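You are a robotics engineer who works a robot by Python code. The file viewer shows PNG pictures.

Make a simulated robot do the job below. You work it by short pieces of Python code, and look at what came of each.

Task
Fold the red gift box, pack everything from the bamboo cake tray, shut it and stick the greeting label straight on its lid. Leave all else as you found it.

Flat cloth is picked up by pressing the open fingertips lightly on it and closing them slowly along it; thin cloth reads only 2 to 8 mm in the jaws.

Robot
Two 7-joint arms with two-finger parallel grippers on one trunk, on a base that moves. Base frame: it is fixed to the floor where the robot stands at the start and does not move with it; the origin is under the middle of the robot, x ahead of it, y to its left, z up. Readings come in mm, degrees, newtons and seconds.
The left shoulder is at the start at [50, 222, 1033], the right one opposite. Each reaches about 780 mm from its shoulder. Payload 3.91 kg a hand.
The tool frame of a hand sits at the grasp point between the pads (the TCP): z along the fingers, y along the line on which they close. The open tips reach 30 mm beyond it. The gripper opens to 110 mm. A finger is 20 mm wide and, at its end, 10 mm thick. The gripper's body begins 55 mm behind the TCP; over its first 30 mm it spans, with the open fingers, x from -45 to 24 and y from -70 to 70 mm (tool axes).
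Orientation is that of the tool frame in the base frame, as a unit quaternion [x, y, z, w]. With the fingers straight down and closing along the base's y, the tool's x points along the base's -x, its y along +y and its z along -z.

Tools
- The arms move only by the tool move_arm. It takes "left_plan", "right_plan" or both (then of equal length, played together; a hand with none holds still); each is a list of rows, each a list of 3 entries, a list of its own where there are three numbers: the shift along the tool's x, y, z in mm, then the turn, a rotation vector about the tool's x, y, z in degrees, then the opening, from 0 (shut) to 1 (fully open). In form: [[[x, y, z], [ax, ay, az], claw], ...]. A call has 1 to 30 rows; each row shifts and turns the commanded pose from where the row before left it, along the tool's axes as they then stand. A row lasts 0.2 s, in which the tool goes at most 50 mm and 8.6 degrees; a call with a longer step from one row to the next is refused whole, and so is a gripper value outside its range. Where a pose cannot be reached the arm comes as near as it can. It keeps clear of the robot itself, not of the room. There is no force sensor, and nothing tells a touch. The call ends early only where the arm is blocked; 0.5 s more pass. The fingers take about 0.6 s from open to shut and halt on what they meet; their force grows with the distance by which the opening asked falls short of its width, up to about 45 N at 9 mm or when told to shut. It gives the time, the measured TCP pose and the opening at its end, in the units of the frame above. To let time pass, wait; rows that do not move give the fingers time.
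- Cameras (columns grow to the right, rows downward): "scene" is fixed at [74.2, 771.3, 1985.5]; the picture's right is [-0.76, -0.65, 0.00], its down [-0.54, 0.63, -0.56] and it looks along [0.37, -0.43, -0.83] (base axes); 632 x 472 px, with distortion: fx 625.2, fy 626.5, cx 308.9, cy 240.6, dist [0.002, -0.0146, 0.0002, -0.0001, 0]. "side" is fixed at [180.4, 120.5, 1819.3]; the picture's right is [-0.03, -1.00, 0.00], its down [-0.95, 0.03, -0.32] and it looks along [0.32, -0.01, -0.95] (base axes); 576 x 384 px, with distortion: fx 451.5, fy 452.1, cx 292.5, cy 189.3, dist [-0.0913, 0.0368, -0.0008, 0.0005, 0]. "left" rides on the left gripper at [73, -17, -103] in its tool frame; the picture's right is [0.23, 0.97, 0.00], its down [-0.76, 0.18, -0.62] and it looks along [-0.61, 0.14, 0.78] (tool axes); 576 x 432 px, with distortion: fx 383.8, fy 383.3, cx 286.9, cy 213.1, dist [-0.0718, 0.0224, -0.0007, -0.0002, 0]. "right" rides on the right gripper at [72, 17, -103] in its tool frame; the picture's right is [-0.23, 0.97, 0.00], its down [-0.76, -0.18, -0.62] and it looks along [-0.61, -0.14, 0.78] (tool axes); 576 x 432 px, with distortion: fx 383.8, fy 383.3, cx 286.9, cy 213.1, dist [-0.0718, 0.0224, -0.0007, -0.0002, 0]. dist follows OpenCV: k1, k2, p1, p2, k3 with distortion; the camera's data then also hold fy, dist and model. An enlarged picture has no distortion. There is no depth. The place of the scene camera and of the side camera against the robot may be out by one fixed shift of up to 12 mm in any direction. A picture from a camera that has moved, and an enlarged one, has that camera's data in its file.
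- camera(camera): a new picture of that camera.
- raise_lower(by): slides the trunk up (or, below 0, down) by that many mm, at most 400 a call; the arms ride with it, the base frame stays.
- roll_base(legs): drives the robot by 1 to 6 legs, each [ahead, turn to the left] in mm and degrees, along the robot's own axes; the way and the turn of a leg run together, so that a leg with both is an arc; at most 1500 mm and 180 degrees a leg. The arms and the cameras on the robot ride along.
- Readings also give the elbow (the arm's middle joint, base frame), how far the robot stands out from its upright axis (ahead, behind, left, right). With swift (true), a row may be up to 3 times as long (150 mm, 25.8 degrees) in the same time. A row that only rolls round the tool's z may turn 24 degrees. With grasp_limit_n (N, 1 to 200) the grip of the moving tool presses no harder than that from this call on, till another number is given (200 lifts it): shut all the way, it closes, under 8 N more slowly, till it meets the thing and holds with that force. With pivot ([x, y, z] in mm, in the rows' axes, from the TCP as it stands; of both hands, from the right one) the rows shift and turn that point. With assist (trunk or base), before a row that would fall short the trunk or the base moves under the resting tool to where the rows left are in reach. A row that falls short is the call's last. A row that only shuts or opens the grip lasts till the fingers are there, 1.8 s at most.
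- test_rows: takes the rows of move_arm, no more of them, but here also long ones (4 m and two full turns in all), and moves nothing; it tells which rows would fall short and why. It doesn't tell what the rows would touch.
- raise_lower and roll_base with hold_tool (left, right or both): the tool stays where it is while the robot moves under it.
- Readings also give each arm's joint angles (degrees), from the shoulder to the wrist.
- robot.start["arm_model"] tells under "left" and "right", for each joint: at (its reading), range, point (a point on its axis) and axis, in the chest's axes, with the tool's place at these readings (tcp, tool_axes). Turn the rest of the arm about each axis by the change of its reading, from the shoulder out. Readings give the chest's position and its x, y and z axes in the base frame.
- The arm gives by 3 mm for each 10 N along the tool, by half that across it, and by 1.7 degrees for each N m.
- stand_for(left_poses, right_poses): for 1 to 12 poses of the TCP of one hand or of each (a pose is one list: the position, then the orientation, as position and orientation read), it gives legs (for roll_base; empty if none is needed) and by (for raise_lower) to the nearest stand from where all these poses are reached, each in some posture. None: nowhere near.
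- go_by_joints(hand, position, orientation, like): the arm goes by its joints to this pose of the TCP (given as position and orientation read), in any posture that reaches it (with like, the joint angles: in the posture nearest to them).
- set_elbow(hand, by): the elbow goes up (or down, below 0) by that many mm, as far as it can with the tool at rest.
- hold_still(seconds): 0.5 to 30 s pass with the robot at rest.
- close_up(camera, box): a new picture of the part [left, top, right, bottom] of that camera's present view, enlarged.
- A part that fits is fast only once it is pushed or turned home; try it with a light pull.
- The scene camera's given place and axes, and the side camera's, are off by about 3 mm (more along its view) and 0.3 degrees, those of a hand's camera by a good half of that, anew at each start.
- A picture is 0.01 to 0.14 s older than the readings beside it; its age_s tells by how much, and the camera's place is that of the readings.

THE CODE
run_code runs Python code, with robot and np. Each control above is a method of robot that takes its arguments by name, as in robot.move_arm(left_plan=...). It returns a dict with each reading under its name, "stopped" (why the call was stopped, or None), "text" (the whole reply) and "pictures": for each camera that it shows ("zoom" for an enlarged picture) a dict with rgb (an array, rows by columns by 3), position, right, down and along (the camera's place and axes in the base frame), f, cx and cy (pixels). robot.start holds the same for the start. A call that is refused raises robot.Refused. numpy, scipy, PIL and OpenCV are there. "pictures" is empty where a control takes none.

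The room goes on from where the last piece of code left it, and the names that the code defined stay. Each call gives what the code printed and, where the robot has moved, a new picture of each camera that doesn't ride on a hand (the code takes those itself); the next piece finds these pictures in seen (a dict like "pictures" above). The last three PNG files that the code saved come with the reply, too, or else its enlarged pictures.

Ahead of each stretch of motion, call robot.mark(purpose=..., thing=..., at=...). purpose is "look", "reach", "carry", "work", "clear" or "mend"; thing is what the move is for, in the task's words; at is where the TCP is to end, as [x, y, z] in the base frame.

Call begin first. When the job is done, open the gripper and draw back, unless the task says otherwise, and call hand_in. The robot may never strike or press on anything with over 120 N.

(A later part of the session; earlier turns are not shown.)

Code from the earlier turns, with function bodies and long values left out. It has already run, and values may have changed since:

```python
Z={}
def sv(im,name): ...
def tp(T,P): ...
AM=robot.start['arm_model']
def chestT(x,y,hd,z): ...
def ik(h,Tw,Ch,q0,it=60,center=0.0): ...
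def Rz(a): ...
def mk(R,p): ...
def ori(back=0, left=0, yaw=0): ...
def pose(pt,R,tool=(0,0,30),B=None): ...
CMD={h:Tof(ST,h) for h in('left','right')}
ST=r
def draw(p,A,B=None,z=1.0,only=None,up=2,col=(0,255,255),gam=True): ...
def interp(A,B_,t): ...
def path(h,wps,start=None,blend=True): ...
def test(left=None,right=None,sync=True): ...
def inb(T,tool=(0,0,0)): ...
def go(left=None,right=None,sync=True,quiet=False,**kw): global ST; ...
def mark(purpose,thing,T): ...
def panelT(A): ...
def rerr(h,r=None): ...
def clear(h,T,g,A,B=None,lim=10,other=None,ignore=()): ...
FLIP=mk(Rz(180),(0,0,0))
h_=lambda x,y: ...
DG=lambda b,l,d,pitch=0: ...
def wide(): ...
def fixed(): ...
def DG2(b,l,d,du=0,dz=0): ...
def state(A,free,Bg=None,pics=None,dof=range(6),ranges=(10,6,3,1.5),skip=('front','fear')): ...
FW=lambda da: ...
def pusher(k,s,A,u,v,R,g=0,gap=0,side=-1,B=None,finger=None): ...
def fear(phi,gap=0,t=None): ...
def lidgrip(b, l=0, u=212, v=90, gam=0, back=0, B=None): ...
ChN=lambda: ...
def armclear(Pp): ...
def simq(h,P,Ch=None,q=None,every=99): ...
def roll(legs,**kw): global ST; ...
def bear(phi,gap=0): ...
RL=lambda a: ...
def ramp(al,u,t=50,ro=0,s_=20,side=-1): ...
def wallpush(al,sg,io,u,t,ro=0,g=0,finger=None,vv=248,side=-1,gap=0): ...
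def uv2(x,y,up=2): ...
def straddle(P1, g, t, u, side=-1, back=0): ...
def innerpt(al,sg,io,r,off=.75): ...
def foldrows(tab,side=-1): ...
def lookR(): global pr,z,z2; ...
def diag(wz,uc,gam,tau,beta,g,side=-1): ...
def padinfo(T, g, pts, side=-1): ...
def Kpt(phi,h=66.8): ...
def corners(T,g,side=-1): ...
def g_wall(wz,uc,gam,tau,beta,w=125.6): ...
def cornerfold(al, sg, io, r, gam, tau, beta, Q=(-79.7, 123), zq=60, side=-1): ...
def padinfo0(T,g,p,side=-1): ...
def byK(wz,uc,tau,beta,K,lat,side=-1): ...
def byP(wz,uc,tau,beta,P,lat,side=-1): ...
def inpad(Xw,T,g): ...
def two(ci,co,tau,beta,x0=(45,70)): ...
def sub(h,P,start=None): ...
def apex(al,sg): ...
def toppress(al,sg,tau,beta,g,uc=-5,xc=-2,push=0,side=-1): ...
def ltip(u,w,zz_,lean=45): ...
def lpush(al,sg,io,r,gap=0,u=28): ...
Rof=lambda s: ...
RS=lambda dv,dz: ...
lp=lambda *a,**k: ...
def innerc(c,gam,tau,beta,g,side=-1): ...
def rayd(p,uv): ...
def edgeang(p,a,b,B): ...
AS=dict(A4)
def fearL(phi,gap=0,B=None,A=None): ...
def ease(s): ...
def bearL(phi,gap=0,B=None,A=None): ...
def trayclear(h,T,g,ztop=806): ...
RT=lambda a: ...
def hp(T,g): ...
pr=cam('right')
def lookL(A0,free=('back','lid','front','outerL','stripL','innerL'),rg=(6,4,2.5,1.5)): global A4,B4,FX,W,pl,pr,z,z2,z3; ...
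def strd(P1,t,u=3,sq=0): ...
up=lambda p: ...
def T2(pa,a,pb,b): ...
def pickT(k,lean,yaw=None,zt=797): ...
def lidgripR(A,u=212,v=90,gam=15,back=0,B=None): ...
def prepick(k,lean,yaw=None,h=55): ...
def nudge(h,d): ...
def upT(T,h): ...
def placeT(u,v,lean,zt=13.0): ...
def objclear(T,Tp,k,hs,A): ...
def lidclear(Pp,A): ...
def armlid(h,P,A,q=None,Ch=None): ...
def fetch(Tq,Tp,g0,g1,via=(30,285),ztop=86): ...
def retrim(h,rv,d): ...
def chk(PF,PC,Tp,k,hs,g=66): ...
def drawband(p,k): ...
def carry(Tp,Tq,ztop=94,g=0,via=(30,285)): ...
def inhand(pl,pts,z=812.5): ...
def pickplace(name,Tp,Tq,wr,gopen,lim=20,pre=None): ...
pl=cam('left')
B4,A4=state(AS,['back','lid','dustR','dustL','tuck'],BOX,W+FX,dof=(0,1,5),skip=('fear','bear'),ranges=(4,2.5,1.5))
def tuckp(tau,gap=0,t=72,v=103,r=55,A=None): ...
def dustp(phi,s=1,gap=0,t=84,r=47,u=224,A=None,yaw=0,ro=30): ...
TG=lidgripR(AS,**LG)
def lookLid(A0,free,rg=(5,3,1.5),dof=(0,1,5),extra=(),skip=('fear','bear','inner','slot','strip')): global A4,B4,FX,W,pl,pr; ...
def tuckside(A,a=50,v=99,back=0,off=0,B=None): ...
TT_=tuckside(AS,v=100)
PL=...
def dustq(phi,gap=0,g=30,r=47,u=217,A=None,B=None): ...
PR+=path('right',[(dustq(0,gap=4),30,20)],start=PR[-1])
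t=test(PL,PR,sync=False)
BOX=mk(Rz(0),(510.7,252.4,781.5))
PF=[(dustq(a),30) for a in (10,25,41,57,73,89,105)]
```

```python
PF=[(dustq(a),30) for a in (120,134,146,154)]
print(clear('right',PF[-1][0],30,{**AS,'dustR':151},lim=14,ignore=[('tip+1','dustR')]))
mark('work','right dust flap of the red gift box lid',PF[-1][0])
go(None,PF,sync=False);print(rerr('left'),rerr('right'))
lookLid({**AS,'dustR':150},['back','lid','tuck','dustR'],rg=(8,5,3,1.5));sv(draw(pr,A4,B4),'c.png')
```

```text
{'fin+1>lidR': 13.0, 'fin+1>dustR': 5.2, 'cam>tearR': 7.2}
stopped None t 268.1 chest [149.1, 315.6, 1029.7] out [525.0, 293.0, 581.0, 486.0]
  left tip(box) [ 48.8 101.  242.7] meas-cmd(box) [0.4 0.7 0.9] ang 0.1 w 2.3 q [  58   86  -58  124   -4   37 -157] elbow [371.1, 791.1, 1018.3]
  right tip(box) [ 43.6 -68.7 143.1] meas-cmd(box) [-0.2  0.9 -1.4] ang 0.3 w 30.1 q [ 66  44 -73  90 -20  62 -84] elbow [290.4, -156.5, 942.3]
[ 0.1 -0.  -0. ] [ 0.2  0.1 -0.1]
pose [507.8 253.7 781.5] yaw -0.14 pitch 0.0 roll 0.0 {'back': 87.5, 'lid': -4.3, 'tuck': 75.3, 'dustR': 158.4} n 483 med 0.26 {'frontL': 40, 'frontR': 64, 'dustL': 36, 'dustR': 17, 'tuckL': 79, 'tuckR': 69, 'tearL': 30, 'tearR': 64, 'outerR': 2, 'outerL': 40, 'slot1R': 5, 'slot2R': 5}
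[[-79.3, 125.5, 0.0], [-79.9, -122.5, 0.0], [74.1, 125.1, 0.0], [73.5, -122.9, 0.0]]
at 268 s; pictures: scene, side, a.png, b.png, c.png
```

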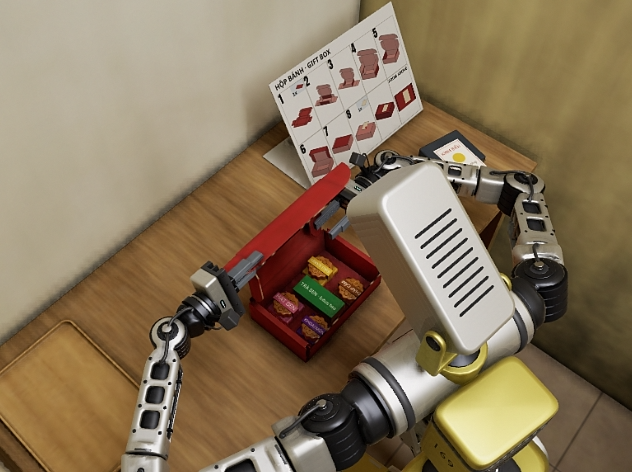

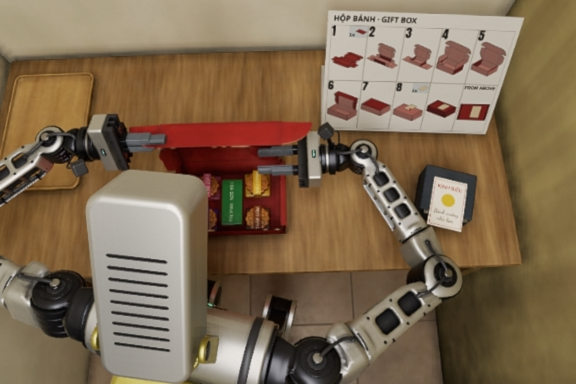

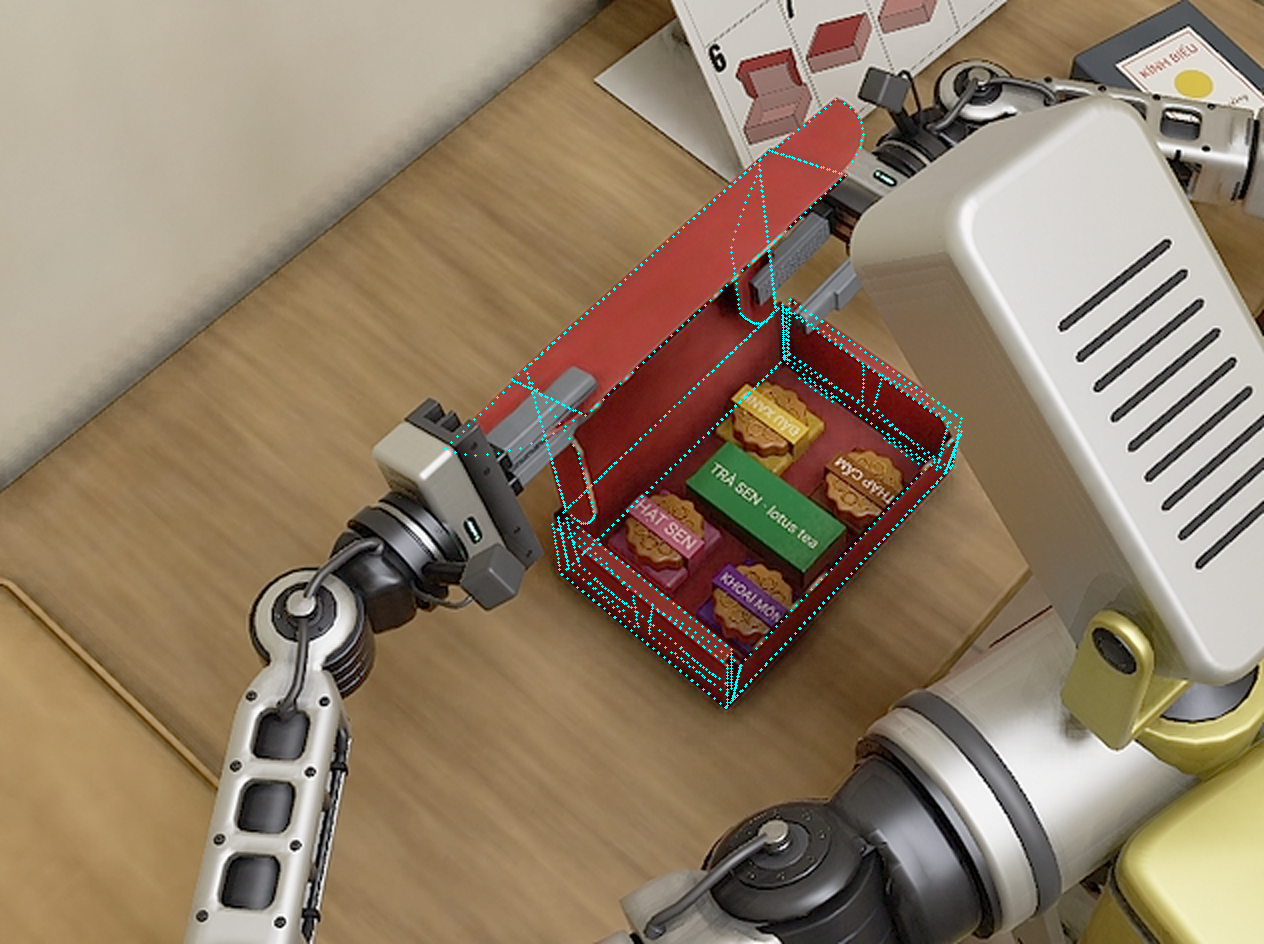

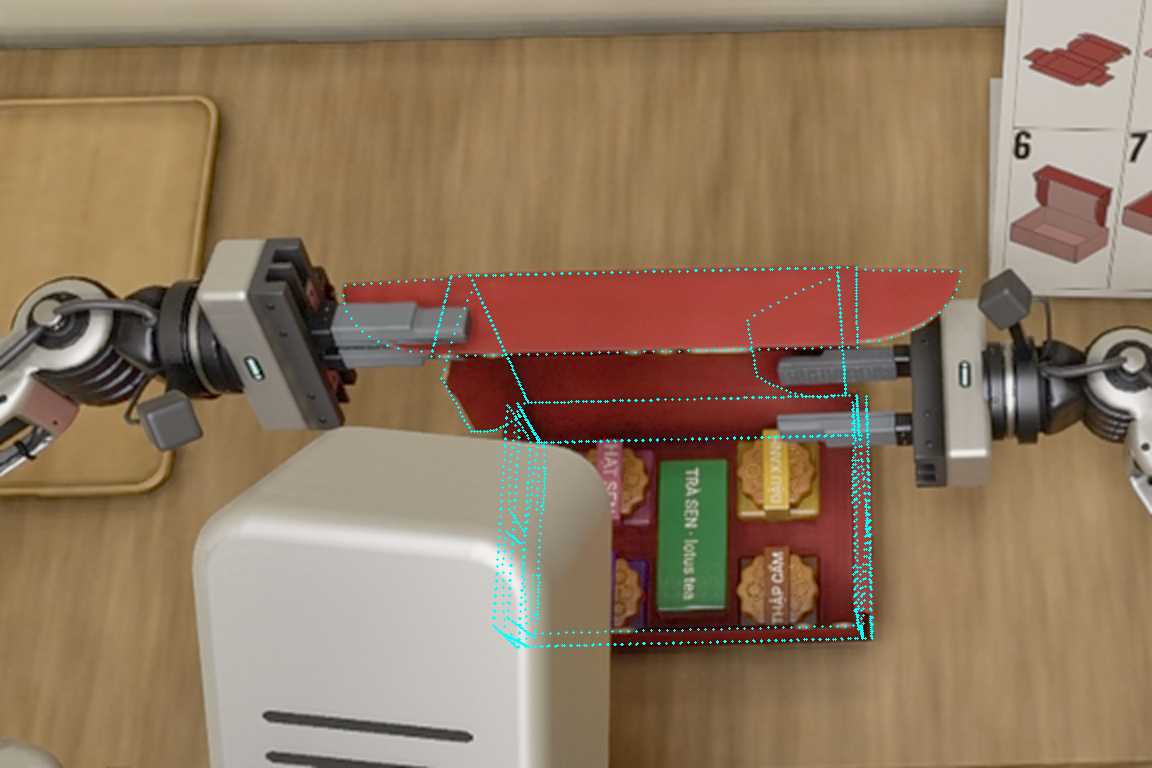

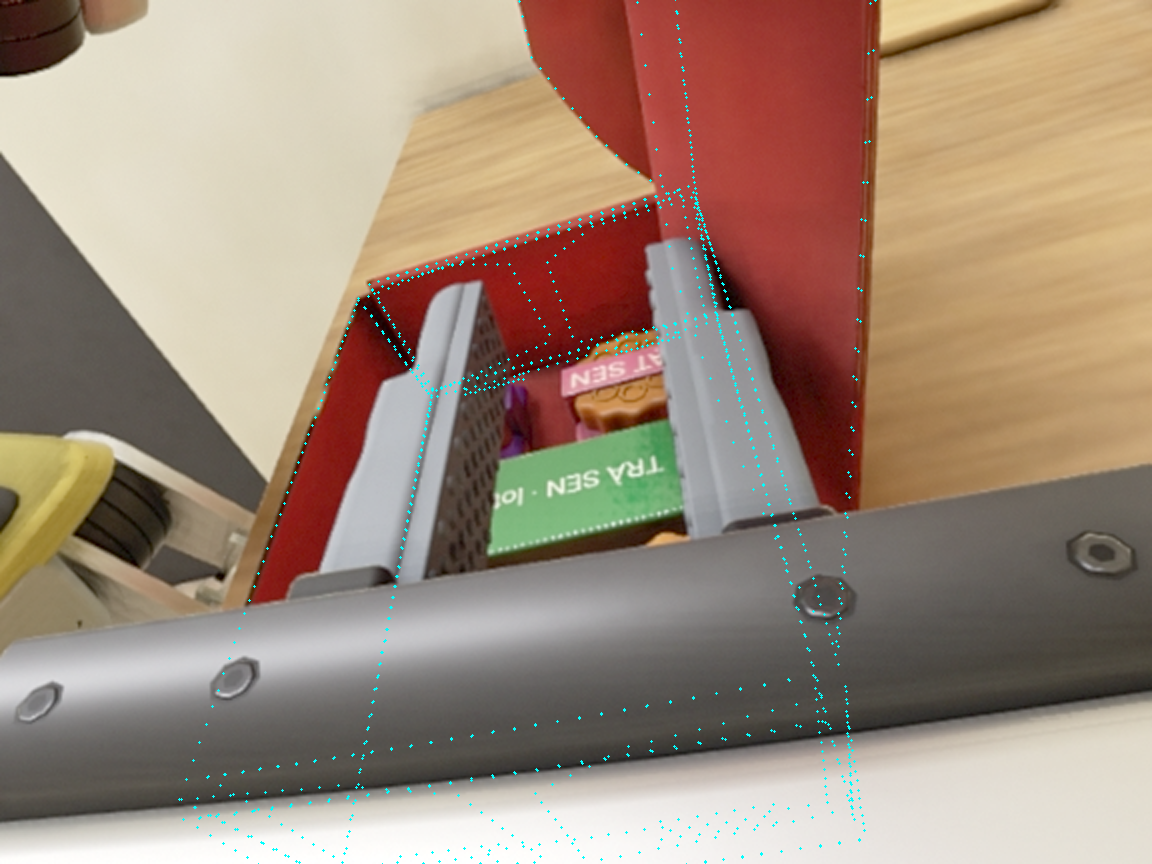

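```python
BOX=mk(Rz(-0.15),(508.0,253.6,781.5));AS.update(back=85.2,lid=0,tuck=74,dustR=76,dustL=73.4)
EG=dict(a=33,n=31,beta=20)
def earG(s,a=33,n=31,beta=20):
    b=np.radians(beta);z=np.array([-np.cos(b),s*np.sin(b),0]);x=np.array([-np.sin(b),-s*np.cos(b),0])
    return mk(np.array([x,np.cross(z,x),z]).T,np.array([302+a,s*(121.3+n),.75])-30*z)
EGT={s:earG(s,**EG) for s in(1,-1)}
def Aof(lam,tau,eps,b=85,dl=None):
    d=np.interp(lam,[100,135],[80,88]) if dl is None else dl
    return {**AS,'back':b,'lid':lam-b,'tuck':tau,'tearL':eps,'tearR':eps,'dustL':d if eps>60 else AS['dustL'],'dustR':d if eps>60 else AS['dustR']}
def earT(s,lam,tau,eps,b=85,back=0,B=None,drag=0):
    B=BOX if B is None else B
    return B@mk(np.eye(3),(-drag,0,0))@panelT(Aof(lam,tau,eps,b))['tear',s]@EGT[s]@mk(np.eye(3),(0,0,-back))
KEY=[(85.2,74,0),(88,76,30),(93,78,60),(100,77,90),(110,74,90),(121,67,90),(136,38,90),(151,14,90),(163,6,90),(174,3,90),(178,4,90),(179,21,90)]
for base in ((146.6-200*np.cos(np.radians(15.3)),316.3+200*np.sin(np.radians(15.3)),-15.3,1030),(-70,346,-.3,1030),(-60,360,-8,1030),(-20,350,-8,1130),(-100,366,-8,1030)):
    Ch=chestT(*base);print('BASE',np.round(base))
    for h,s in (('left',1),('right',-1)):
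        q=np.array(ST[h+'_joint angles']);T0=Ch@np.linalg.inv(ChN())@CMD[h];T1=earT(s,*KEY[0],back=60)
        for f in np.linspace(.1,1,10): q,ep,er,Pp=ik(h,interp(T0,T1,f),Ch,q)
        out=[]
        for k0,k1 in zip([KEY[0]]+KEY[:-1],KEY):
            for f in (.5,1): q,ep,er,Pp=ik(h,earT(s,*(np.array(k0)*(1-f)+np.array(k1)*f)),Ch,q)
            out.append((np.round(q).astype(int),round(ep),round(er),tp(np.linalg.inv(Ch),Pp[5]).round(),Pp[3].round(),armclear(Pp)))
        for i in (0,3,5,7,10,11): print('  ',h,i,*out[i])
```

```text
BASE [ -46.  369.  -15. 1030.]
   left 0 [ 112   27 -105  101 -140  103    6] 0 0 [421.  76.  62.] [ 339.  615. 1127.] {}
   left 3 [  89   37  -83  119 -155   99   87] 0 0 [358. 105.  32.] [ 344.  662. 1030.] {}
   left 5 [ 103   32 -110  130 -162  106  112] 0 0 [301.  89. -35.] [ 346.  640. 1081.] {}
   left 7 [  99   32  -98  135 -136  107  113] 0 0 [269.  80.   2.] [ 348.  638. 1069.] {}
   left 10 [ 101   11 -134  132 -154  113  146] 0 0 [ 230.   70. -137.] [ 354.  534. 1074.] {}
   left 11 [ 103   -2 -145  124 -151  113  159] 17 8 [ 246.   61. -182.] [ 337.  471. 1082.] {}
   right 0 [ 120   19 -120   90 -137   62    2] 0 0 [461. -73.  62.] [ 166.   -3. 1166.] {}
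   right 3 [  99   38  -95  106 -146   55   75] 0 0 [ 422. -130.   32.] [ 135.  -84. 1067.] {}
   right 5 [  82   47  -83  120 -162   61   76] 22 6 [ 372. -161.  -12.] [  95. -114. 1003.] {}
   right 7 [  92   49  -92  128 -142   69   76] 0 0 [ 333. -154.    2.] [  91. -118. 1038.] {}
   right 10 [  -5  -21    2  129 -162   57  -36] 7 5 [ 294. -183. -150.] [-34. 245. 751.] {}
   right 11 [ -11  -13   -4  119 -148   25  -43] 0 0 [ 294. -164. -216.] [-73. 215. 741.] {}
BASE [ -70.  346.   -0. 1030.]
   left 0 [  98   10  -90   82 -153   94   -9] 0 0 [450. -13.  62.] [ 275.  599. 1074.] {}
   left 3 [  80   19  -72  103 -162   88   72] 0 0 [397.  31.  32.] [265. 647. 985.] {}
   left 5 [ 104   19 -111  116 -162   88  111] 0 0 [337.  31. -35.] [ 262.  647. 1095.] {}
   left 7 [ 104   21 -103  122 -137   89  106] 0 0 [304.  31.   2.] [ 258.  656. 1096.] {}
   left 10 [ 101    7 -130  122 -162   98  135] 0 0 [ 264.   31. -137.] [ 276.  585. 1074.] {}
   left 11 [ 100  -10 -145  112 -162  109  152] 6 3 [ 263.   19. -207.] [ 270.  502. 1064.] {}
   right 0 [ 119   37 -117  100 -142   73   -1] 0 0 [ 450. -167.   62.] [ 200.  -43. 1141.] {}
   right 3 [  99   54  -94  115 -148   63   77] 0 0 [ 397. -211.   32.] [ 166. -107. 1057.] {}
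   right 5 [ 132   50 -141  128 -162   64  112] 33 7 [ 343. -221.   -5.] [ 137.  -97. 1153.] {}
   right 7 [ 117   60 -119  136 -142   68   91] 0 0 [ 305. -211.    2.] [ 127. -127. 1095.] {}
   right 10 [ 117   32 -145  136 -162   83  132] 22 12 [ 281. -165.  -98.] [ 215.  -27. 1133.] {}
   right 11 [ 105   15 -145  127 -162  108  148] 42 21 [ 276. -115. -164.] [ 263.   54. 1088.] {}
BASE [ -60  360   -8 1030]
   left 0 [  97   19  -88   91 -154  103   -8] 0 0 [440.  33.  62.] [ 314.  611. 1067.] {}
   left 3 [  79   27  -72  111 -162   95   75] 0 0 [381.  69.  32.] [304. 653. 986.] {}
   left 5 [ 104   26 -111  122 -162   97  111] 0 0 [322.  61. -35.] [ 304.  646. 1089.] {}
   left 7 [ 102   27 -101  128 -137   98  109] 0 0 [289.  56.   2.] [ 303.  651. 1083.] {}
   left 10 [  98   12 -128  127 -162  107  135] 0 0 [ 249.   51. -137.] [ 318.  579. 1056.] {}
   left 11 [  99   -4 -145  118 -162  113  153] 7 3 [ 256.   48. -203.] [ 309.  502. 1060.] {}
   right 0 [ 119   28 -118   94 -139   67    0] 0 0 [ 461. -120.   62.] [ 180.  -23. 1155.] {}
   right 3 [  99   46  -94  110 -147   59   76] 0 0 [ 414. -171.   32.] [ 149.  -95. 1062.] {}
   right 5 [  95   54  -98  123 -162   64   86] 24 6 [ 361. -192.   -8.] [ 114. -121. 1045.] {}
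   right 7 [ 104   55 -105  132 -142   67   84] 0 0 [ 323. -184.    2.] [ 106. -123. 1071.] {}
   right 10 [ 118   24 -145  132 -162   77  134] 21 13 [ 293. -142.  -99.] [ 192.  -12. 1147.] {}
   right 11 [ 107    9 -145  124 -162  101  148] 41 21 [ 284.  -93. -160.] [ 238.   58. 1101.] {}
BASE [ -20  350   -8 1130]
   left 0 [ 101   20 -110  103 -148  101   17] 0 0 [399.  37. -38.] [ 352.  605. 1179.] {}
   left 3 [  92   30 -106  119 -162   91  106] 0 0 [340.  73. -68.] [ 344.  655. 1132.] {}
   left 5 [ 106   11 -136  124 -162  102  140] 0 0 [ 281.   65. -135.] [ 351.  564. 1197.] {}
   left 7 [ 105   15 -126  132 -144   94  136] 0 0 [248.  61. -98.] [ 351.  585. 1193.] {}
   left 10 [  88   -2 -145  119 -162  111  154] 0 0 [ 208.   55. -237.] [ 351.  500. 1101.] {}
   left 11 [  82   -5 -145  107 -162  113  153] 22 12 [ 232.   28. -273.] [ 343.  483. 1075.] {}
   right 0 [ 107   30 -119  105 -154   76   12] 0 0 [ 420. -116.  -38.] [ 233.  -47. 1200.] {}
   right 3 [ 109   44 -124  118 -162   58  103] 18 3 [ 378. -176.  -57.] [ 188.  -99. 1192.] {}
   right 5 [ 120   19 -145  126 -162   77  137] 21 13 [ 320. -124.  -97.] [ 241.    4. 1257.] {}
   right 7 [ 119   35 -145  136 -162   64  124] 4 3 [ 286. -172.  -89.] [ 200.  -69. 1237.] {}
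   right 10 [  98   12 -145  125 -162   94  142] 34 18 [ 256. -104. -191.] [ 281.   31. 1156.] {}
   right 11 [  88    3 -145  114 -162  110  151] 49 27 [ 251.  -67. -245.] [ 292.   76. 1104.] {}
BASE [-100  366   -8 1030]
   left 0 [  97   16  -88   80 -155   95  -11] 0 0 [480.  32.  62.] [ 276.  599. 1065.] {}
   left 3 [  80   25  -72  101 -162   88   73] 0 0 [421.  69.  32.] [268. 648. 989.] {}
   left 5 [ 104   25 -112  114 -162   89  110] 0 0 [362.  61. -35.] [ 264.  648. 1090.] {}
   left 7 [ 104   27 -103  121 -137   91  105] 0 0 [330.  56.   2.] [ 262.  657. 1090.] {}
   left 10 [  99   13 -129  121 -162   99  133] 0 0 [ 290.   51. -137.] [ 276.  592. 1066.] {}
   left 11 [  99   -3 -145  110 -162  109  151] 5 3 [ 291.   39. -208.] [ 269.  509. 1060.] {}
   right 0 [ 117   23 -119   83 -137   60   -3] 0 0 [ 501. -121.   62.] [ 156.    3. 1148.] {}
   right 3 [  98   41  -95  100 -145   53   72] 0 0 [ 455. -172.   32.] [ 125.  -74. 1061.] {}
   right 5 [ 103   49 -108  114 -162   55   91] 13 5 [ 401. -189.  -12.] [  94.  -99. 1070.] {}
   right 7 [ 108   51 -110  123 -140   60   83] 0 0 [ 363. -184.    2.] [  80. -106. 1085.] {}
   right 10 [   2  -21   10  124 -162   56  -36] 8 5 [ 322. -211. -152.] [-38. 237. 752.] {}
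   right 11 [  -5  -14    3  115 -151   25  -42] 0 0 [ 324. -190. -216.] [-74. 212. 741.] {}
at 268 s; pictures: none, as the robot has not moved
```

```python
W=wide();sv(up(W[0]),'a.png');sv(up(W[1]),'b.png');sv(Z['card_sd']['rgb'],'c.png')
```

```text
at 268 s; pictures: a.png, b.png, c.png
```

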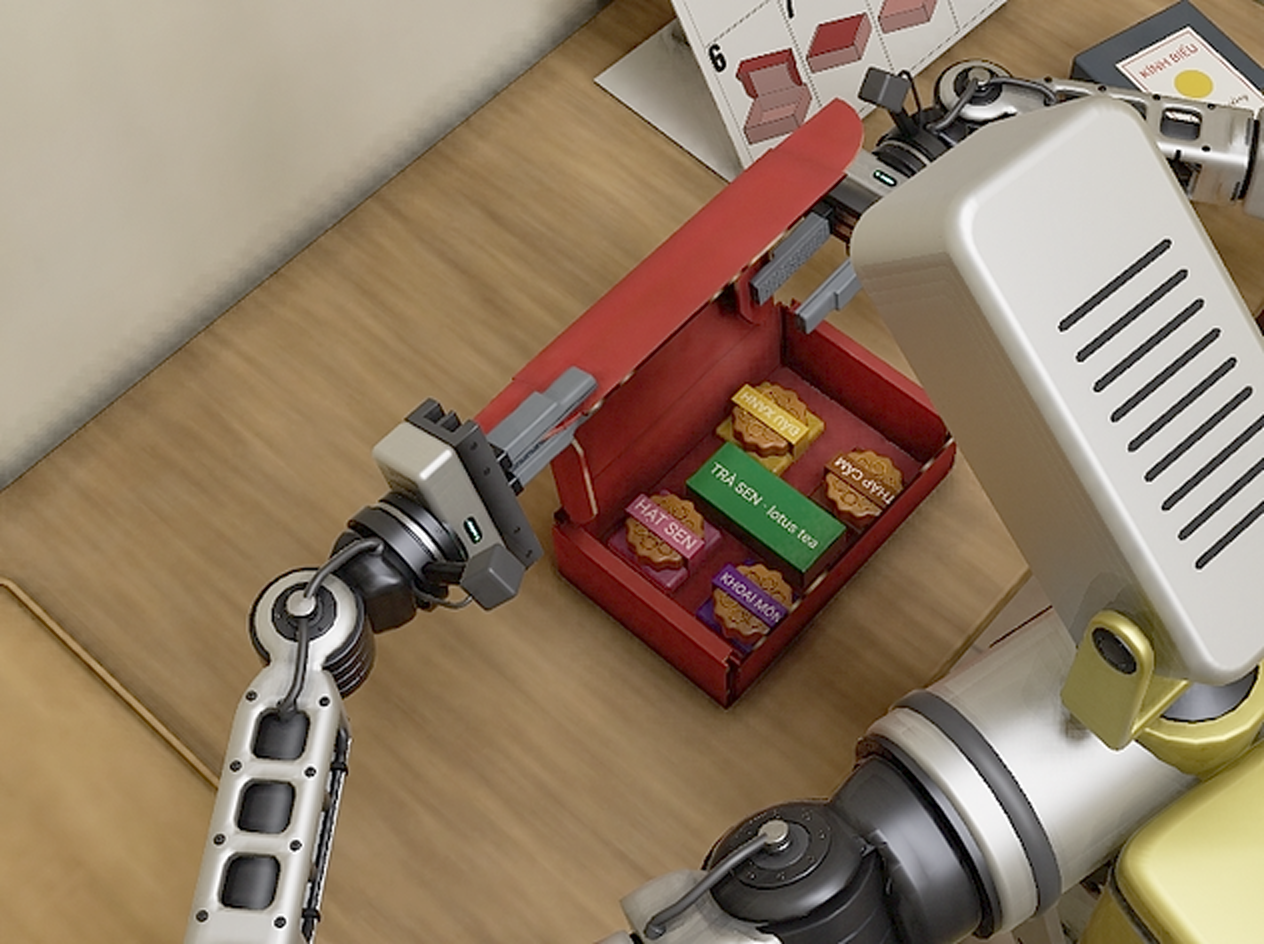

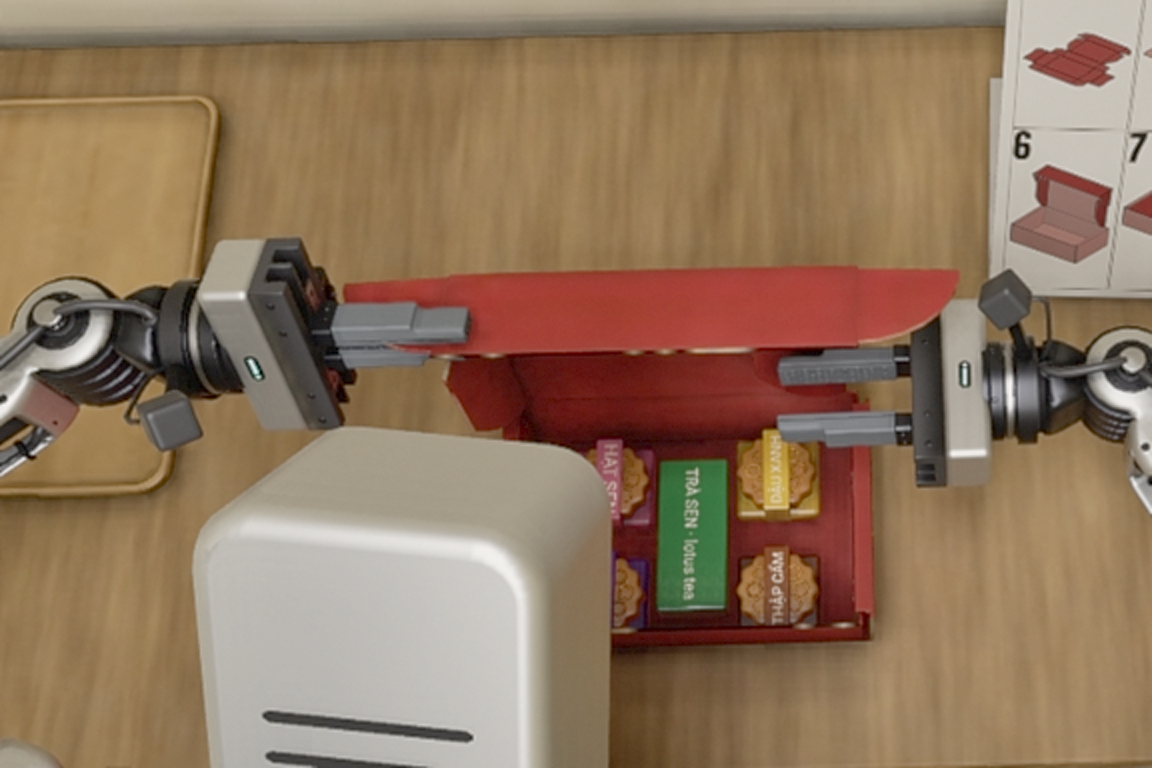

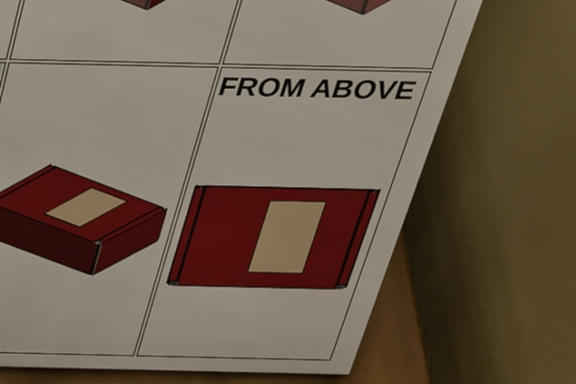

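```python
print(FLIP)
EGU={s:earG(s,**EG) for s in(1,-1)};EGD={s:EGU[s]@FLIP for s in(1,-1)}
for nm,E in(('up',EGU),('down',EGD)):
    EGT=E;print(nm)
    for k in KEY+[(179,35,90)]:
        A=Aof(*k);o=[]
        for h,s in(('left',1),('right',-1)):
            T=earT(s,*k);o.append((inb(T,(0,0,30)).round(),clear(h,T,2,A,lim=14,ignore=[('tip','tear'),('fin','tear')])))
        print('  ',k,o[0],o[1][1],'wrist',tp(T,(0,0,-190)).round(),'cam',tp(T,(72,17,-103)).round())
```

```text
11.3, 'fin-1>tuckL': 6.4, 'tip+1>dustL': 0.0, 'fin+1>dustL': 13.9, 'tip-1>dustL': 4.0}) {'tip+1>tuckR': 11.3, 'fin+1>tuckR': 6.4, 'tip-1>tuckR': 11.3, 'fin-1>tuckR': 6.3, 'tip+1>dustR': 4.0, 'tip-1>dustR': 0.0, 'fin-1>dustR': 13.9} wrist [ 295.  133. 1025.] cam [ 398.  116. 1071.]
   (121, 67, 90) (array([-26., 121., 168.]), {'tip+1>tuckL': 11.3, 'fin+1>tuckL': 6.3, 'tip-1>tuckL': 11.3, 'fin-1>tuckL': 6.4, 'tip+1>dustL': 0.1, 'tip-1>dustL': 6.7}) {'tip+1>tuckR': 11.3, 'fin+1>tuckR': 6.4, 'tip-1>tuckR': 11.3, 'fin-1>tuckR': 6.3, 'tip+1>dustR': 6.7, 'tip-1>dustR': 0.1} wrist [267. 133. 995.] cam [ 367.  116. 1048.]
   (136, 38, 90) (array([-66., 121., 151.]), {'tip+1>tuckL': 11.3, 'fin+1>tuckL': 6.3, 'tip-1>tuckL': 11.3, 'fin-1>tuckL': 6.4}) {'tip+1>tuckR': 11.3, 'fin+1>tuckR': 6.4, 'tip-1>tuckR': 11.3, 'fin-1>tuckR': 6.3} wrist [ 244.  133. 1029.] cam [ 354.  116. 1055.]
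   (151, 14, 90) (array([-94., 121., 124.]), {'tip+1>tuckL': 11.3, 'fin+1>tuckL': 6.3, 'tip-1>tuckL': 11.3, 'fin-1>tuckL': 6.4}) {'tip+1>tuckR': 11.3, 'fin+1>tuckR': 6.4, 'tip-1>tuckR': 11.3, 'fin-1>tuckR': 6.3} wrist [ 234.  133. 1032.] cam [ 346.  116. 1041.]
   (163, 6, 90) (array([-105.,  121.,   91.]), {'tip+1>tuckL': 11.3, 'fin+1>tuckL': 6.3, 'tip-1>tuckL': 11.3, 'fin-1>tuckL': 6.4}) {'tip+1>tuckR': 11.3, 'fin+1>tuckR': 6.4, 'tip-1>tuckR': 11.3, 'fin-1>tuckR': 6.3} wrist [214. 133. 986.] cam [ 326.  116. 1003.]
   (174, 3, 90) (array([-107.,  121.,   57.]), {'tip+1>tuckL': 11.3, 'fin+1>tuckL': 6.3, 'tip-1>tuckL': 11.3, 'fin-1>tuckL': 6.4}) {'tip+1>tuckR': 11.3, 'fin+1>tuckR': 6.4, 'tip-1>tuckR': 11.3, 'fin-1>tuckR': 6.3} wrist [198. 133. 924.] cam [306. 116. 957.]
   (178, 4, 90) (array([-105.,  121.,   43.]), {'tip+1>tuckL': 11.3, 'fin+1>tuckL': 6.3, 'tip-1>tuckL': 11.3, 'fin-1>tuckL': 6.4}) {'tip+1>tuckR': 11.3, 'fin+1>tuckR': 6.4, 'tip-1>tuckR': 11.3, 'fin-1>tuckR': 6.3} wrist [193. 133. 893.] cam [298. 116. 934.]
   (179, 21, 90) (array([-94., 121.,  32.]), {'rail>table': 10.2, 'tip+1>frontL': 11.6, 'tip-1>frontL': 12.5, 'tip+1>tuckL': 11.3, 'fin+1>tuckL': 6.3, 'tip-1>tuckL': 11.3, 'fin-1>tuckL': 6.4, 'tip+1>fearL': 12.4, 'tip-1>fearL': 12.9}) {'rail>table': 10.6, 'tip+1>frontR': 12.5, 'tip-1>frontR': 11.6, 'tip+1>tuckR': 11.3, 'fin+1>tuckR': 6.4, 'tip-1>tuckR': 11.3, 'fin-1>tuckR': 6.3, 'tip+1>fearR': 12.9, 'tip-1>fearR': 12.4} wrist [194. 133. 814.] cam [281. 116. 886.]
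   (179, 35, 90) (array([-83., 121.,  28.]), {'tip+1>table': 11.9, 'fin+1>table': -3.1, 'tip-1>table': 11.9, 'fin-1>table': -3.1, 'rail>table': -17.4, 'house>table': 2.5, 'motor>table': 5.8, 'tip+1>frontL': 1.4, 'tip-1>frontL': 4.9, 'tip+1>tuckL': 11.3, 'fin+1>tuckL': 6.3, 'tip-1>tuckL': 11.3, 'fin-1>tuckL': 6.4, 'tip+1>fearL': 2.7, 'tip-1>fearL': 4.5, 'tip+1>outerL': 4.2, 'tip-1>outerL': 2.9, 'tip+1>innerL': 9.4, 'tip-1>innerL': 12.8}) {'tip+1>table': 11.9, 'fin+1>table': -3.1, 'tip-1>table': 11.9, 'fin-1>table': -3.1, 'rail>table': -17.4, 'house>table': 3.1, 'motor>table': 6.4, 'tip+1>frontR': 4.9, 'tip-1>frontR': 1.4, 'tip+1>tuckR': 11.3, 'fin+1>tuckR': 6.4, 'tip-1>tuckR': 11.3, 'fin-1>tuckR': 6.3, 'tip+1>fearR': 4.5, 'tip-1>fearR': 2.7, 'tip+1>outerR': 2.9, 'tip-1>outerR': 4.2, 'tip+1>innerR': 11.6, 'tip-1>innerR': 9.2} wrist [211. 133. 757.] cam [278. 116. 848.]
down
   (85.2, 74, 0) (array([ 65., 152., 237.]), {'tip+1>tuckL': 12.0, 'fin+1>tuckL': 7.0, 'tip-1>tuckL': 12.0, 'fin-1>tuckL': 7.0}) {'tip+1>tuckR': 12.0, 'fin+1>tuckR': 7.0, 'tip-1>tuckR': 12.0, 'fin-1>tuckR': 7.0} wrist [ 379.  177. 1092.] cam [ 427.   79. 1056.]
   (88, 76, 30) (array([ 52., 148., 220.]), {'tip+1>tuckL': 11.8, 'fin+1>tuckL': 6.9, 'tip-1>tuckL': 11.7, 'fin-1>tuckL': 6.7, 'tip-1>dustL': 11.1}) {'tip+1>tuckR': 11.7, 'fin+1>tuckR': 6.7, 'tip-1>tuckR': 11.8, 'fin-1>tuckR': 6.9, 'tip+1>dustR': 12.5} wrist [ 372.  171. 1095.] cam [ 409.   95. 1018.]
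   (93, 78, 60) (array([ 38., 137., 204.]), {'tip+1>tuckL': 11.5, 'fin+1>tuckL': 6.5, 'tip-1>tuckL': 11.4, 'fin-1>tuckL': 6.4, 'tip+1>dustL': 11.5, 'tip-1>dustL': 0.1, 'fin-1>dustL': 11.1}) {'tip+1>tuckR': 11.4, 'fin+1>tuckR': 6.4, 'tip-1>tuckR': 11.5, 'fin-1>tuckR': 6.5, 'tip+1>dustR': 1.2, 'fin+1>dustR': 9.9, 'tip-1>dustR': 13.1} wrist [ 352.  155. 1082.] cam [393. 121. 982.]
   (100, 77, 90) (array([ 21., 121., 194.]), {'tip+1>tuckL': 11.3, 'fin+1>tuckL': 6.4, 'tip-1>tuckL': 11.3, 'fin-1>tuckL': 6.3, 'tip+1>dustL': 1.2, 'fin+1>dustL': 11.3, 'tip-1>dustL': 0.0, 'fin-1>dustL': 11.1}) {'tip+1>tuckR': 11.3, 'fin+1>tuckR': 6.3, 'tip-1>tuckR': 11.3, 'fin-1>tuckR': 6.4, 'tip+1>dustR': 0.0, 'fin+1>dustR': 11.1, 'tip-1>dustR': 1.2, 'fin-1>dustR': 11.3} wrist [ 326.  133. 1062.] cam [378. 150. 961.]
   (110, 74, 90) (array([ -1., 121., 183.]), {'tip+1>tuckL': 11.3, 'fin+1>tuckL': 6.4, 'tip-1>tuckL': 11.3, 'fin-1>tuckL': 6.3, 'tip+1>dustL': 4.0, 'tip-1>dustL': 0.0, 'fin-1>dustL': 13.9}) {'tip+1>tuckR': 11.3, 'fin+1>tuckR': 6.3, 'tip-1>tuckR': 11.3, 'fin-1>tuckR': 6.4, 'tip+1>dustR': 0.0, 'fin+1>dustR': 13.9, 'tip-1>dustR': 4.0} wrist [ 295.  133. 1025.] cam [359. 150. 932.]
   (121, 67, 90) (array([-26., 121., 168.]), {'tip+1>tuckL': 11.3, 'fin+1>tuckL': 6.4, 'tip-1>tuckL': 11.3, 'fin-1>tuckL': 6.3, 'tip+1>dustL': 6.7, 'tip-1>dustL': 0.1}) {'tip+1>tuckR': 11.3, 'fin+1>tuckR': 6.3, 'tip-1>tuckR': 11.3, 'fin-1>tuckR': 6.4, 'tip+1>dustR': 0.1, 'tip-1>dustR': 6.7} wrist [267. 133. 995.] cam [337. 150. 907.]
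   (136, 38, 90) (array([-66., 121., 151.]), {'tip+1>tuckL': 11.3, 'fin+1>tuckL': 6.4, 'tip-1>tuckL': 11.3, 'fin-1>tuckL': 6.3}) {'tip+1>tuckR': 11.3, 'fin+1>tuckR': 6.3, 'tip-1>tuckR': 11.3, 'fin-1>tuckR': 6.4} wrist [ 244.  133. 1029.] cam [291. 150. 926.]
   (151, 14, 90) (array([-94., 121., 124.]), {'tip+1>tuckL': 11.3, 'fin+1>tuckL': 6.4, 'tip-1>tuckL': 11.3, 'fin-1>tuckL': 6.3}) {'tip+1>tuckR': 11.3, 'fin+1>tuckR': 6.3, 'tip-1>tuckR': 11.3, 'fin-1>tuckR': 6.4} wrist [ 234.  133. 1032.] cam [264. 150. 923.]
   (163, 6, 90) (array([-105.,  121.,   91.]), {'tip+1>tuckL': 11.3, 'fin+1>tuckL': 6.4, 'tip-1>tuckL': 11.3, 'fin-1>tuckL': 6.3}) {'tip+1>tuckR': 11.3, 'fin+1>tuckR': 6.3, 'tip-1>tuckR': 11.3, 'fin-1>tuckR': 6.4} wrist [214. 133. 986.] cam [252. 150. 880.]
   (174, 3, 90) (array([-107.,  121.,   57.]), {'tip+1>tuckL': 11.3, 'fin+1>tuckL': 6.4, 'tip-1>tuckL': 11.3, 'fin-1>tuckL': 6.3}) {'tip+1>tuckR': 11.3, 'fin+1>tuckR': 6.3, 'tip-1>tuckR': 11.3, 'fin-1>tuckR': 6.4} wrist [198. 133. 924.] cam [250. 150. 824.]
   (178, 4, 90) (array([-105.,  121.,   43.]), {'tip+1>tuckL': 11.3, 'fin+1>tuckL': 6.4, 'tip-1>tuckL': 11.3, 'fin-1>tuckL': 6.3}) {'tip+1>tuckR': 11.3, 'fin+1>tuckR': 6.3, 'tip-1>tuckR': 11.3, 'fin-1>tuckR': 6.4} wrist [193. 133. 893.] cam [254. 150. 797.]
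   (179, 21, 90) (array([-94., 121.,  32.]), {'rail>table': 10.2, 'tip+1>frontL': 12.5, 'tip-1>frontL': 11.6, 'tip+1>tuckL': 11.3, 'fin+1>tuckL': 6.4, 'tip-1>tuckL': 11.3, 'fin-1>tuckL': 6.3, 'tip+1>fearL': 12.9, 'tip-1>fearL': 12.4}) {'rail>table': 10.6, 'tip+1>frontR': 11.6, 'tip-1>frontR': 12.5, 'tip+1>tuckR': 11.3, 'fin+1>tuckR': 6.3, 'tip-1>tuckR': 11.3, 'fin-1>tuckR': 6.4, 'tip+1>fearR': 12.4, 'tip-1>fearR': 12.9} wrist [194. 133. 814.] cam [281. 150. 742.]
   (179, 35, 90) (array([-83., 121.,  28.]), {'tip+1>table': 11.9, 'fin+1>table': -3.1, 'tip-1>table': 11.9, 'fin-1>table': -3.1, 'rail>table': -17.4, 'house>table': 2.5, 'cam>table': 10.8, 'tip+1>frontL': 4.9, 'tip-1>frontL': 1.4, 'tip+1>tuckL': 11.3, 'fin+1>tuckL': 6.4, 'tip-1>tuckL': 11.3, 'fin-1>tuckL': 6.3, 'tip+1>fearL': 4.5, 'tip-1>fearL': 2.7, 'tip+1>outerL': 2.9, 'tip-1>outerL': 4.2, 'tip+1>innerL': 12.8, 'tip-1>innerL': 9.4}) {'tip+1>table': 11.9, 'fin+1>table': -3.1, 'tip-1>table': 11.9, 'fin-1>table': -3.1, 'rail>table': -17.4, 'house>table': 3.1, 'cam>table': 11.4, 'tip+1>frontR': 1.4, 'tip-1>frontR': 4.9, 'tip+1>tuckR': 11.3, 'fin+1>tuckR': 6.3, 'tip-1>tuckR': 11.3, 'fin-1>tuckR': 6.4, 'tip+1>fearR': 2.7, 'tip-1>fearR': 4.5, 'tip+1>outerR': 4.2, 'tip-1>outerR': 2.9, 'tip+1>innerR': 9.2, 'tip-1>innerR': 11.6} wrist [211. 133. 757.] cam [313. 150. 708.]
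at 268 s; pictures: none, as the robot has not moved
```

```python
EGT=EGD
def densify(K,n=2):
    out=[np.array(K[0],float)]
    for a,b in zip(K[:-1],K[1:]):
        for f in np.arange(1,n+1)/n: out.append(np.array(a)*(1-f)+np.array(b)*f)
    return out
def margin(h,q):
    rg=np.array(AM[h]['range']);return np.min(np.r_[q-rg[:,0],rg[:,1]-q])
rng=np.random.default_rng(0)
def study(base,h,s,N=14):
    Ch=chestT(*base);res=[]
    for t in range(N):
        q0=np.array([rng.uniform(-20,90),rng.uniform(0,80),rng.uniform(-70,40),rng.uniform(70,130),rng.uniform(-90,90),rng.uniform(-70,70),rng.uniform(-90,90)])
        q,ep,er,Pp=ik(h,earT(s,*KEY[0],back=60),Ch,q0,it=80)
        if ep>1 or er>1: continue
        Q=[q];ok=True;j6=99;E=[Pp[3]]
        for k in densify(KEY):
            q,ep,er,Pp=ik(h,earT(s,*k),Ch,q);Q.append(q);E.append(Pp[3])
            if ep>1 or er>1: ok=False;break
        if ok:
            Q=np.array(Q);res.append((min(margin(h,x) for x in Q),np.abs(Q[:,5]).min(),np.abs(np.diff(Q,axis=0)).max(),Q,np.array(E)))
    res.sort(key=lambda r:-r[0]);return res
for base in ((-66,374,-15.3,1030),(-66,374,-15.3,1130),(-70,346,0,1130),(-20,362,-15.3,1130)):
    print('BASE',base)
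    for h,s in(('left',1),('right',-1)):
        R_=study(base,h,s)
        for r in R_[:3]: print('  ',h,'marg %.0f j6min %.0f step %.0f'%r[:3],r[3][0].round().astype(int),r[3][7].round().astype(int),r[3][-3].round().astype(int),r[3][-1].round().astype(int),'elb',r[4][0].round(),r[4][-1].round())
```

```text
BASE (-66, 374, -15.3, 1030)
   left marg 2 j6min 53 step 15 [  57   -3  -33  102  -39 -112  -61] [ 36 -20 -10 115 -37 -86   8] [ -4  -3 -35 129 -53 -70  37] [ -8   4 -35 119 -76 -53  64] elb [282. 479. 882.] [ 18. 589. 733.]
   left marg 2 j6min 53 step 15 [ 48 -21 -18 102 -58 -97 -74] [ 36 -21 -10 115 -37 -86   7] [ -4  -3 -35 129 -53 -70  37] [ -8   4 -35 119 -76 -53  64] elb [223. 409. 862.] [ 18. 589. 733.]
   left marg 2 j6min 53 step 15 [ 49 -21 -18 102 -58 -97 -74] [ 36 -21 -10 115 -37 -86   7] [ -4  -3 -35 129 -53 -70  37] [ -8   4 -35 119 -76 -53  64] elb [223. 409. 862.] [ 18. 589. 733.]
   right marg 16 j6min 49 step 19 [102  26 -90  98  32 -80 -15] [ 74  32 -63 101  29 -64  52] [ 45  48 -70 126  -9 -59  74] [ 32  44 -68 115 -47 -49  94] elb [ 154.  -33. 1090.] [ -5. -74. 842.]
   right marg 16 j6min 26 step 16 [ 82  22 -65  98  18 -89 -32] [ 54  16 -34 101  18 -74  28] [ 16  31 -35 126  -4 -56  40] [  3  22 -29 115 -32 -26  51] elb [ 171.  -18. 1001.] [-72.  41. 751.]
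   right marg 16 j6min 23 step 17 [ 77  19 -58  98  13 -90 -38] [ 51  10 -27 101  14 -76  20] [ 10  23 -28 126  -2 -55  28] [  0  15 -23 115 -22 -23  34] elb [174.  -7. 977.] [-79.  75. 740.]
BASE (-66, 374, -15.3, 1130)
   left marg 8 j6min 44 step 20 [  44    2  -39  105  -40 -106  -48] [ 21 -11 -16 113 -34 -75  20] [-14  -4 -29 116 -62 -51  53] [-13   0 -30 101 -97 -44  91] elb [250. 517. 925.] [ -9. 579. 836.]
   left marg 3 j6min 55 step 16 [  51   10  -48  105  -29 -112  -39] [ 25  -1 -23 113 -29 -80  30] [ -8   6 -37 116 -59 -62  60] [ -7   9 -39 101 -88 -55  90] elb [280. 547. 953.] [ 30. 612. 834.]
   left marg 3 j6min 93 step 13 [  96   23 -100  105   28 -112   11] [ 69  35 -79 113   7 -93  86] [  49   30 -100  116  -24 -104  105] [  47   25 -108  101  -42 -106  113] elb [ 337.  596. 1154.] [261. 629. 936.]
   right marg 23 j6min 52 step 19 [ 103   24 -109  100   26  -75    4] [ 74  35 -81 100  17 -53  69] [ 45  45 -86 112 -28 -54  94] [ 35  39 -84  97 -65 -53 117] elb [ 160.  -26. 1186.] [ 15. -59. 933.]
   right marg 23 j6min 51 step 19 [ 101   25 -107  100   25  -75    2] [ 71  35 -79 100  17 -53  67] [ 42  45 -83 112 -28 -53  92] [ 33  39 -80  97 -66 -51 116] elb [ 160.  -29. 1177.] [  8. -56. 927.]
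   right marg 23 j6min 45 step 21 [ 94  26 -99 100  21 -78  -4] [ 65  33 -70 100  16 -55  60] [ 35  44 -74 112 -28 -50  85] [ 24  37 -69  97 -69 -45 113] elb [ 160.  -35. 1148.] [-15. -42. 907.]
BASE (-70, 346, 0, 1130)
   left marg 15 j6min 82 step 13 [  97    8 -101   93   29 -100    7] [ 70  20 -80 101   7 -82  79] [ 51  22 -99 109 -25 -91  99] [  47   18 -106   94  -46  -91  111] elb [ 276.  590. 1161.] [188. 640. 929.]
   left marg 12 j6min 41 step 22 [  54   -2  -53   93  -25 -101  -38] [ 29 -11 -29 101 -26 -72  27] [ -3   1 -41 109 -52 -52  52] [ -3   2 -42  94 -90 -41  89] elb [228. 540. 967.] [-21. 567. 832.]
   left marg 11 j6min 51 step 17 [  61    2  -60   93  -16 -104  -31] [ 34  -3 -35 101 -21 -76  35] [  4   8 -49 109 -50 -60  59] [  4   9 -51  94 -82 -51  90] elb [245. 561. 993.] [ 11. 597. 835.]
   right marg 11 j6min 54 step 18 [ 76  43 -77 113  11 -93 -14] [ 46  46 -49 114  11 -65  58] [ 13  52 -55 122 -34 -58  87] [  7  45 -55 107 -71 -54 110] elb [ 207.  -63. 1080.] [ 19. -75. 911.]
   right marg 11 j6min 13 step 41 [ 62  38 -60 113   3 -94 -26] [ 32  32 -28 114   7 -68  38] [ -9  34 -26 122 -30 -44  60] [-17  11 -10 107 -92 -13  99] elb [ 201.  -47. 1024.] [-87.  72. 844.]
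   right marg 11 j6min 2 step 22 [ 54  34 -49 113  -3 -95 -34] [ 27  20 -17 114   4 -70  24] [-15  19 -14 122 -22 -37  38] [-18  -3   1 107 -46   2  43] elb [195. -28. 989.] [-93. 140. 841.]
BASE (-20, 362, -15.3, 1130)
   left marg 5 j6min 45 step 19 [  38    1  -39  115  -46 -110  -54] [ 14 -13 -18 124 -37 -77  17] [-23  -2 -32 122 -68 -51  56] [ -20    3  -33  106 -100  -48   93] elb [273. 504. 905.] [  4. 591. 845.]
   left marg 3 j6min 47 step 18 [  39    2  -40  115  -44 -112  -52] [ 14 -11 -19 124 -37 -78  19] [-22  -1 -33 122 -68 -52  57] [-19   4 -34 106 -99 -49  93] elb [279. 509. 908.] [ 10. 595. 844.]
   left marg 3 j6min 47 step 18 [  39    2  -41  115  -44 -112  -52] [ 14 -11 -19 124 -37 -78  19] [-22  -1 -33 122 -68 -53  57] [-19   4 -34 106 -99 -49  93] elb [279. 510. 908.] [ 10. 595. 844.]
   right marg 13 j6min 56 step 18 [  97   28 -101  111   22  -85    1] [ 66  38 -75 111  13 -61  68] [ 37  48 -83 120 -33 -58  91] [ 28  43 -82 105 -68 -57 114] elb [ 197.  -56. 1159.] [ 29. -75. 927.]
   right marg 13 j6min 54 step 18 [ 94  29 -98 111  20 -86  -1] [ 63  38 -71 111  13 -61  65] [ 33  48 -79 120 -33 -56  89] [ 25  42 -78 105 -69 -54 113] elb [ 197.  -58. 1147.] [ 19. -71. 919.]
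   right marg 13 j6min 2 step 24 [ 66  25 -67 111   3 -92 -27] [ 35  19 -35 111   8 -67  31] [ -4  28 -34 120 -23 -39  46] [-16   3 -13 105 -58   2  58] elb [ 187.  -40. 1024.] [-94. 141. 839.]
at 268 s; pictures: none, as the robot has not moved
```

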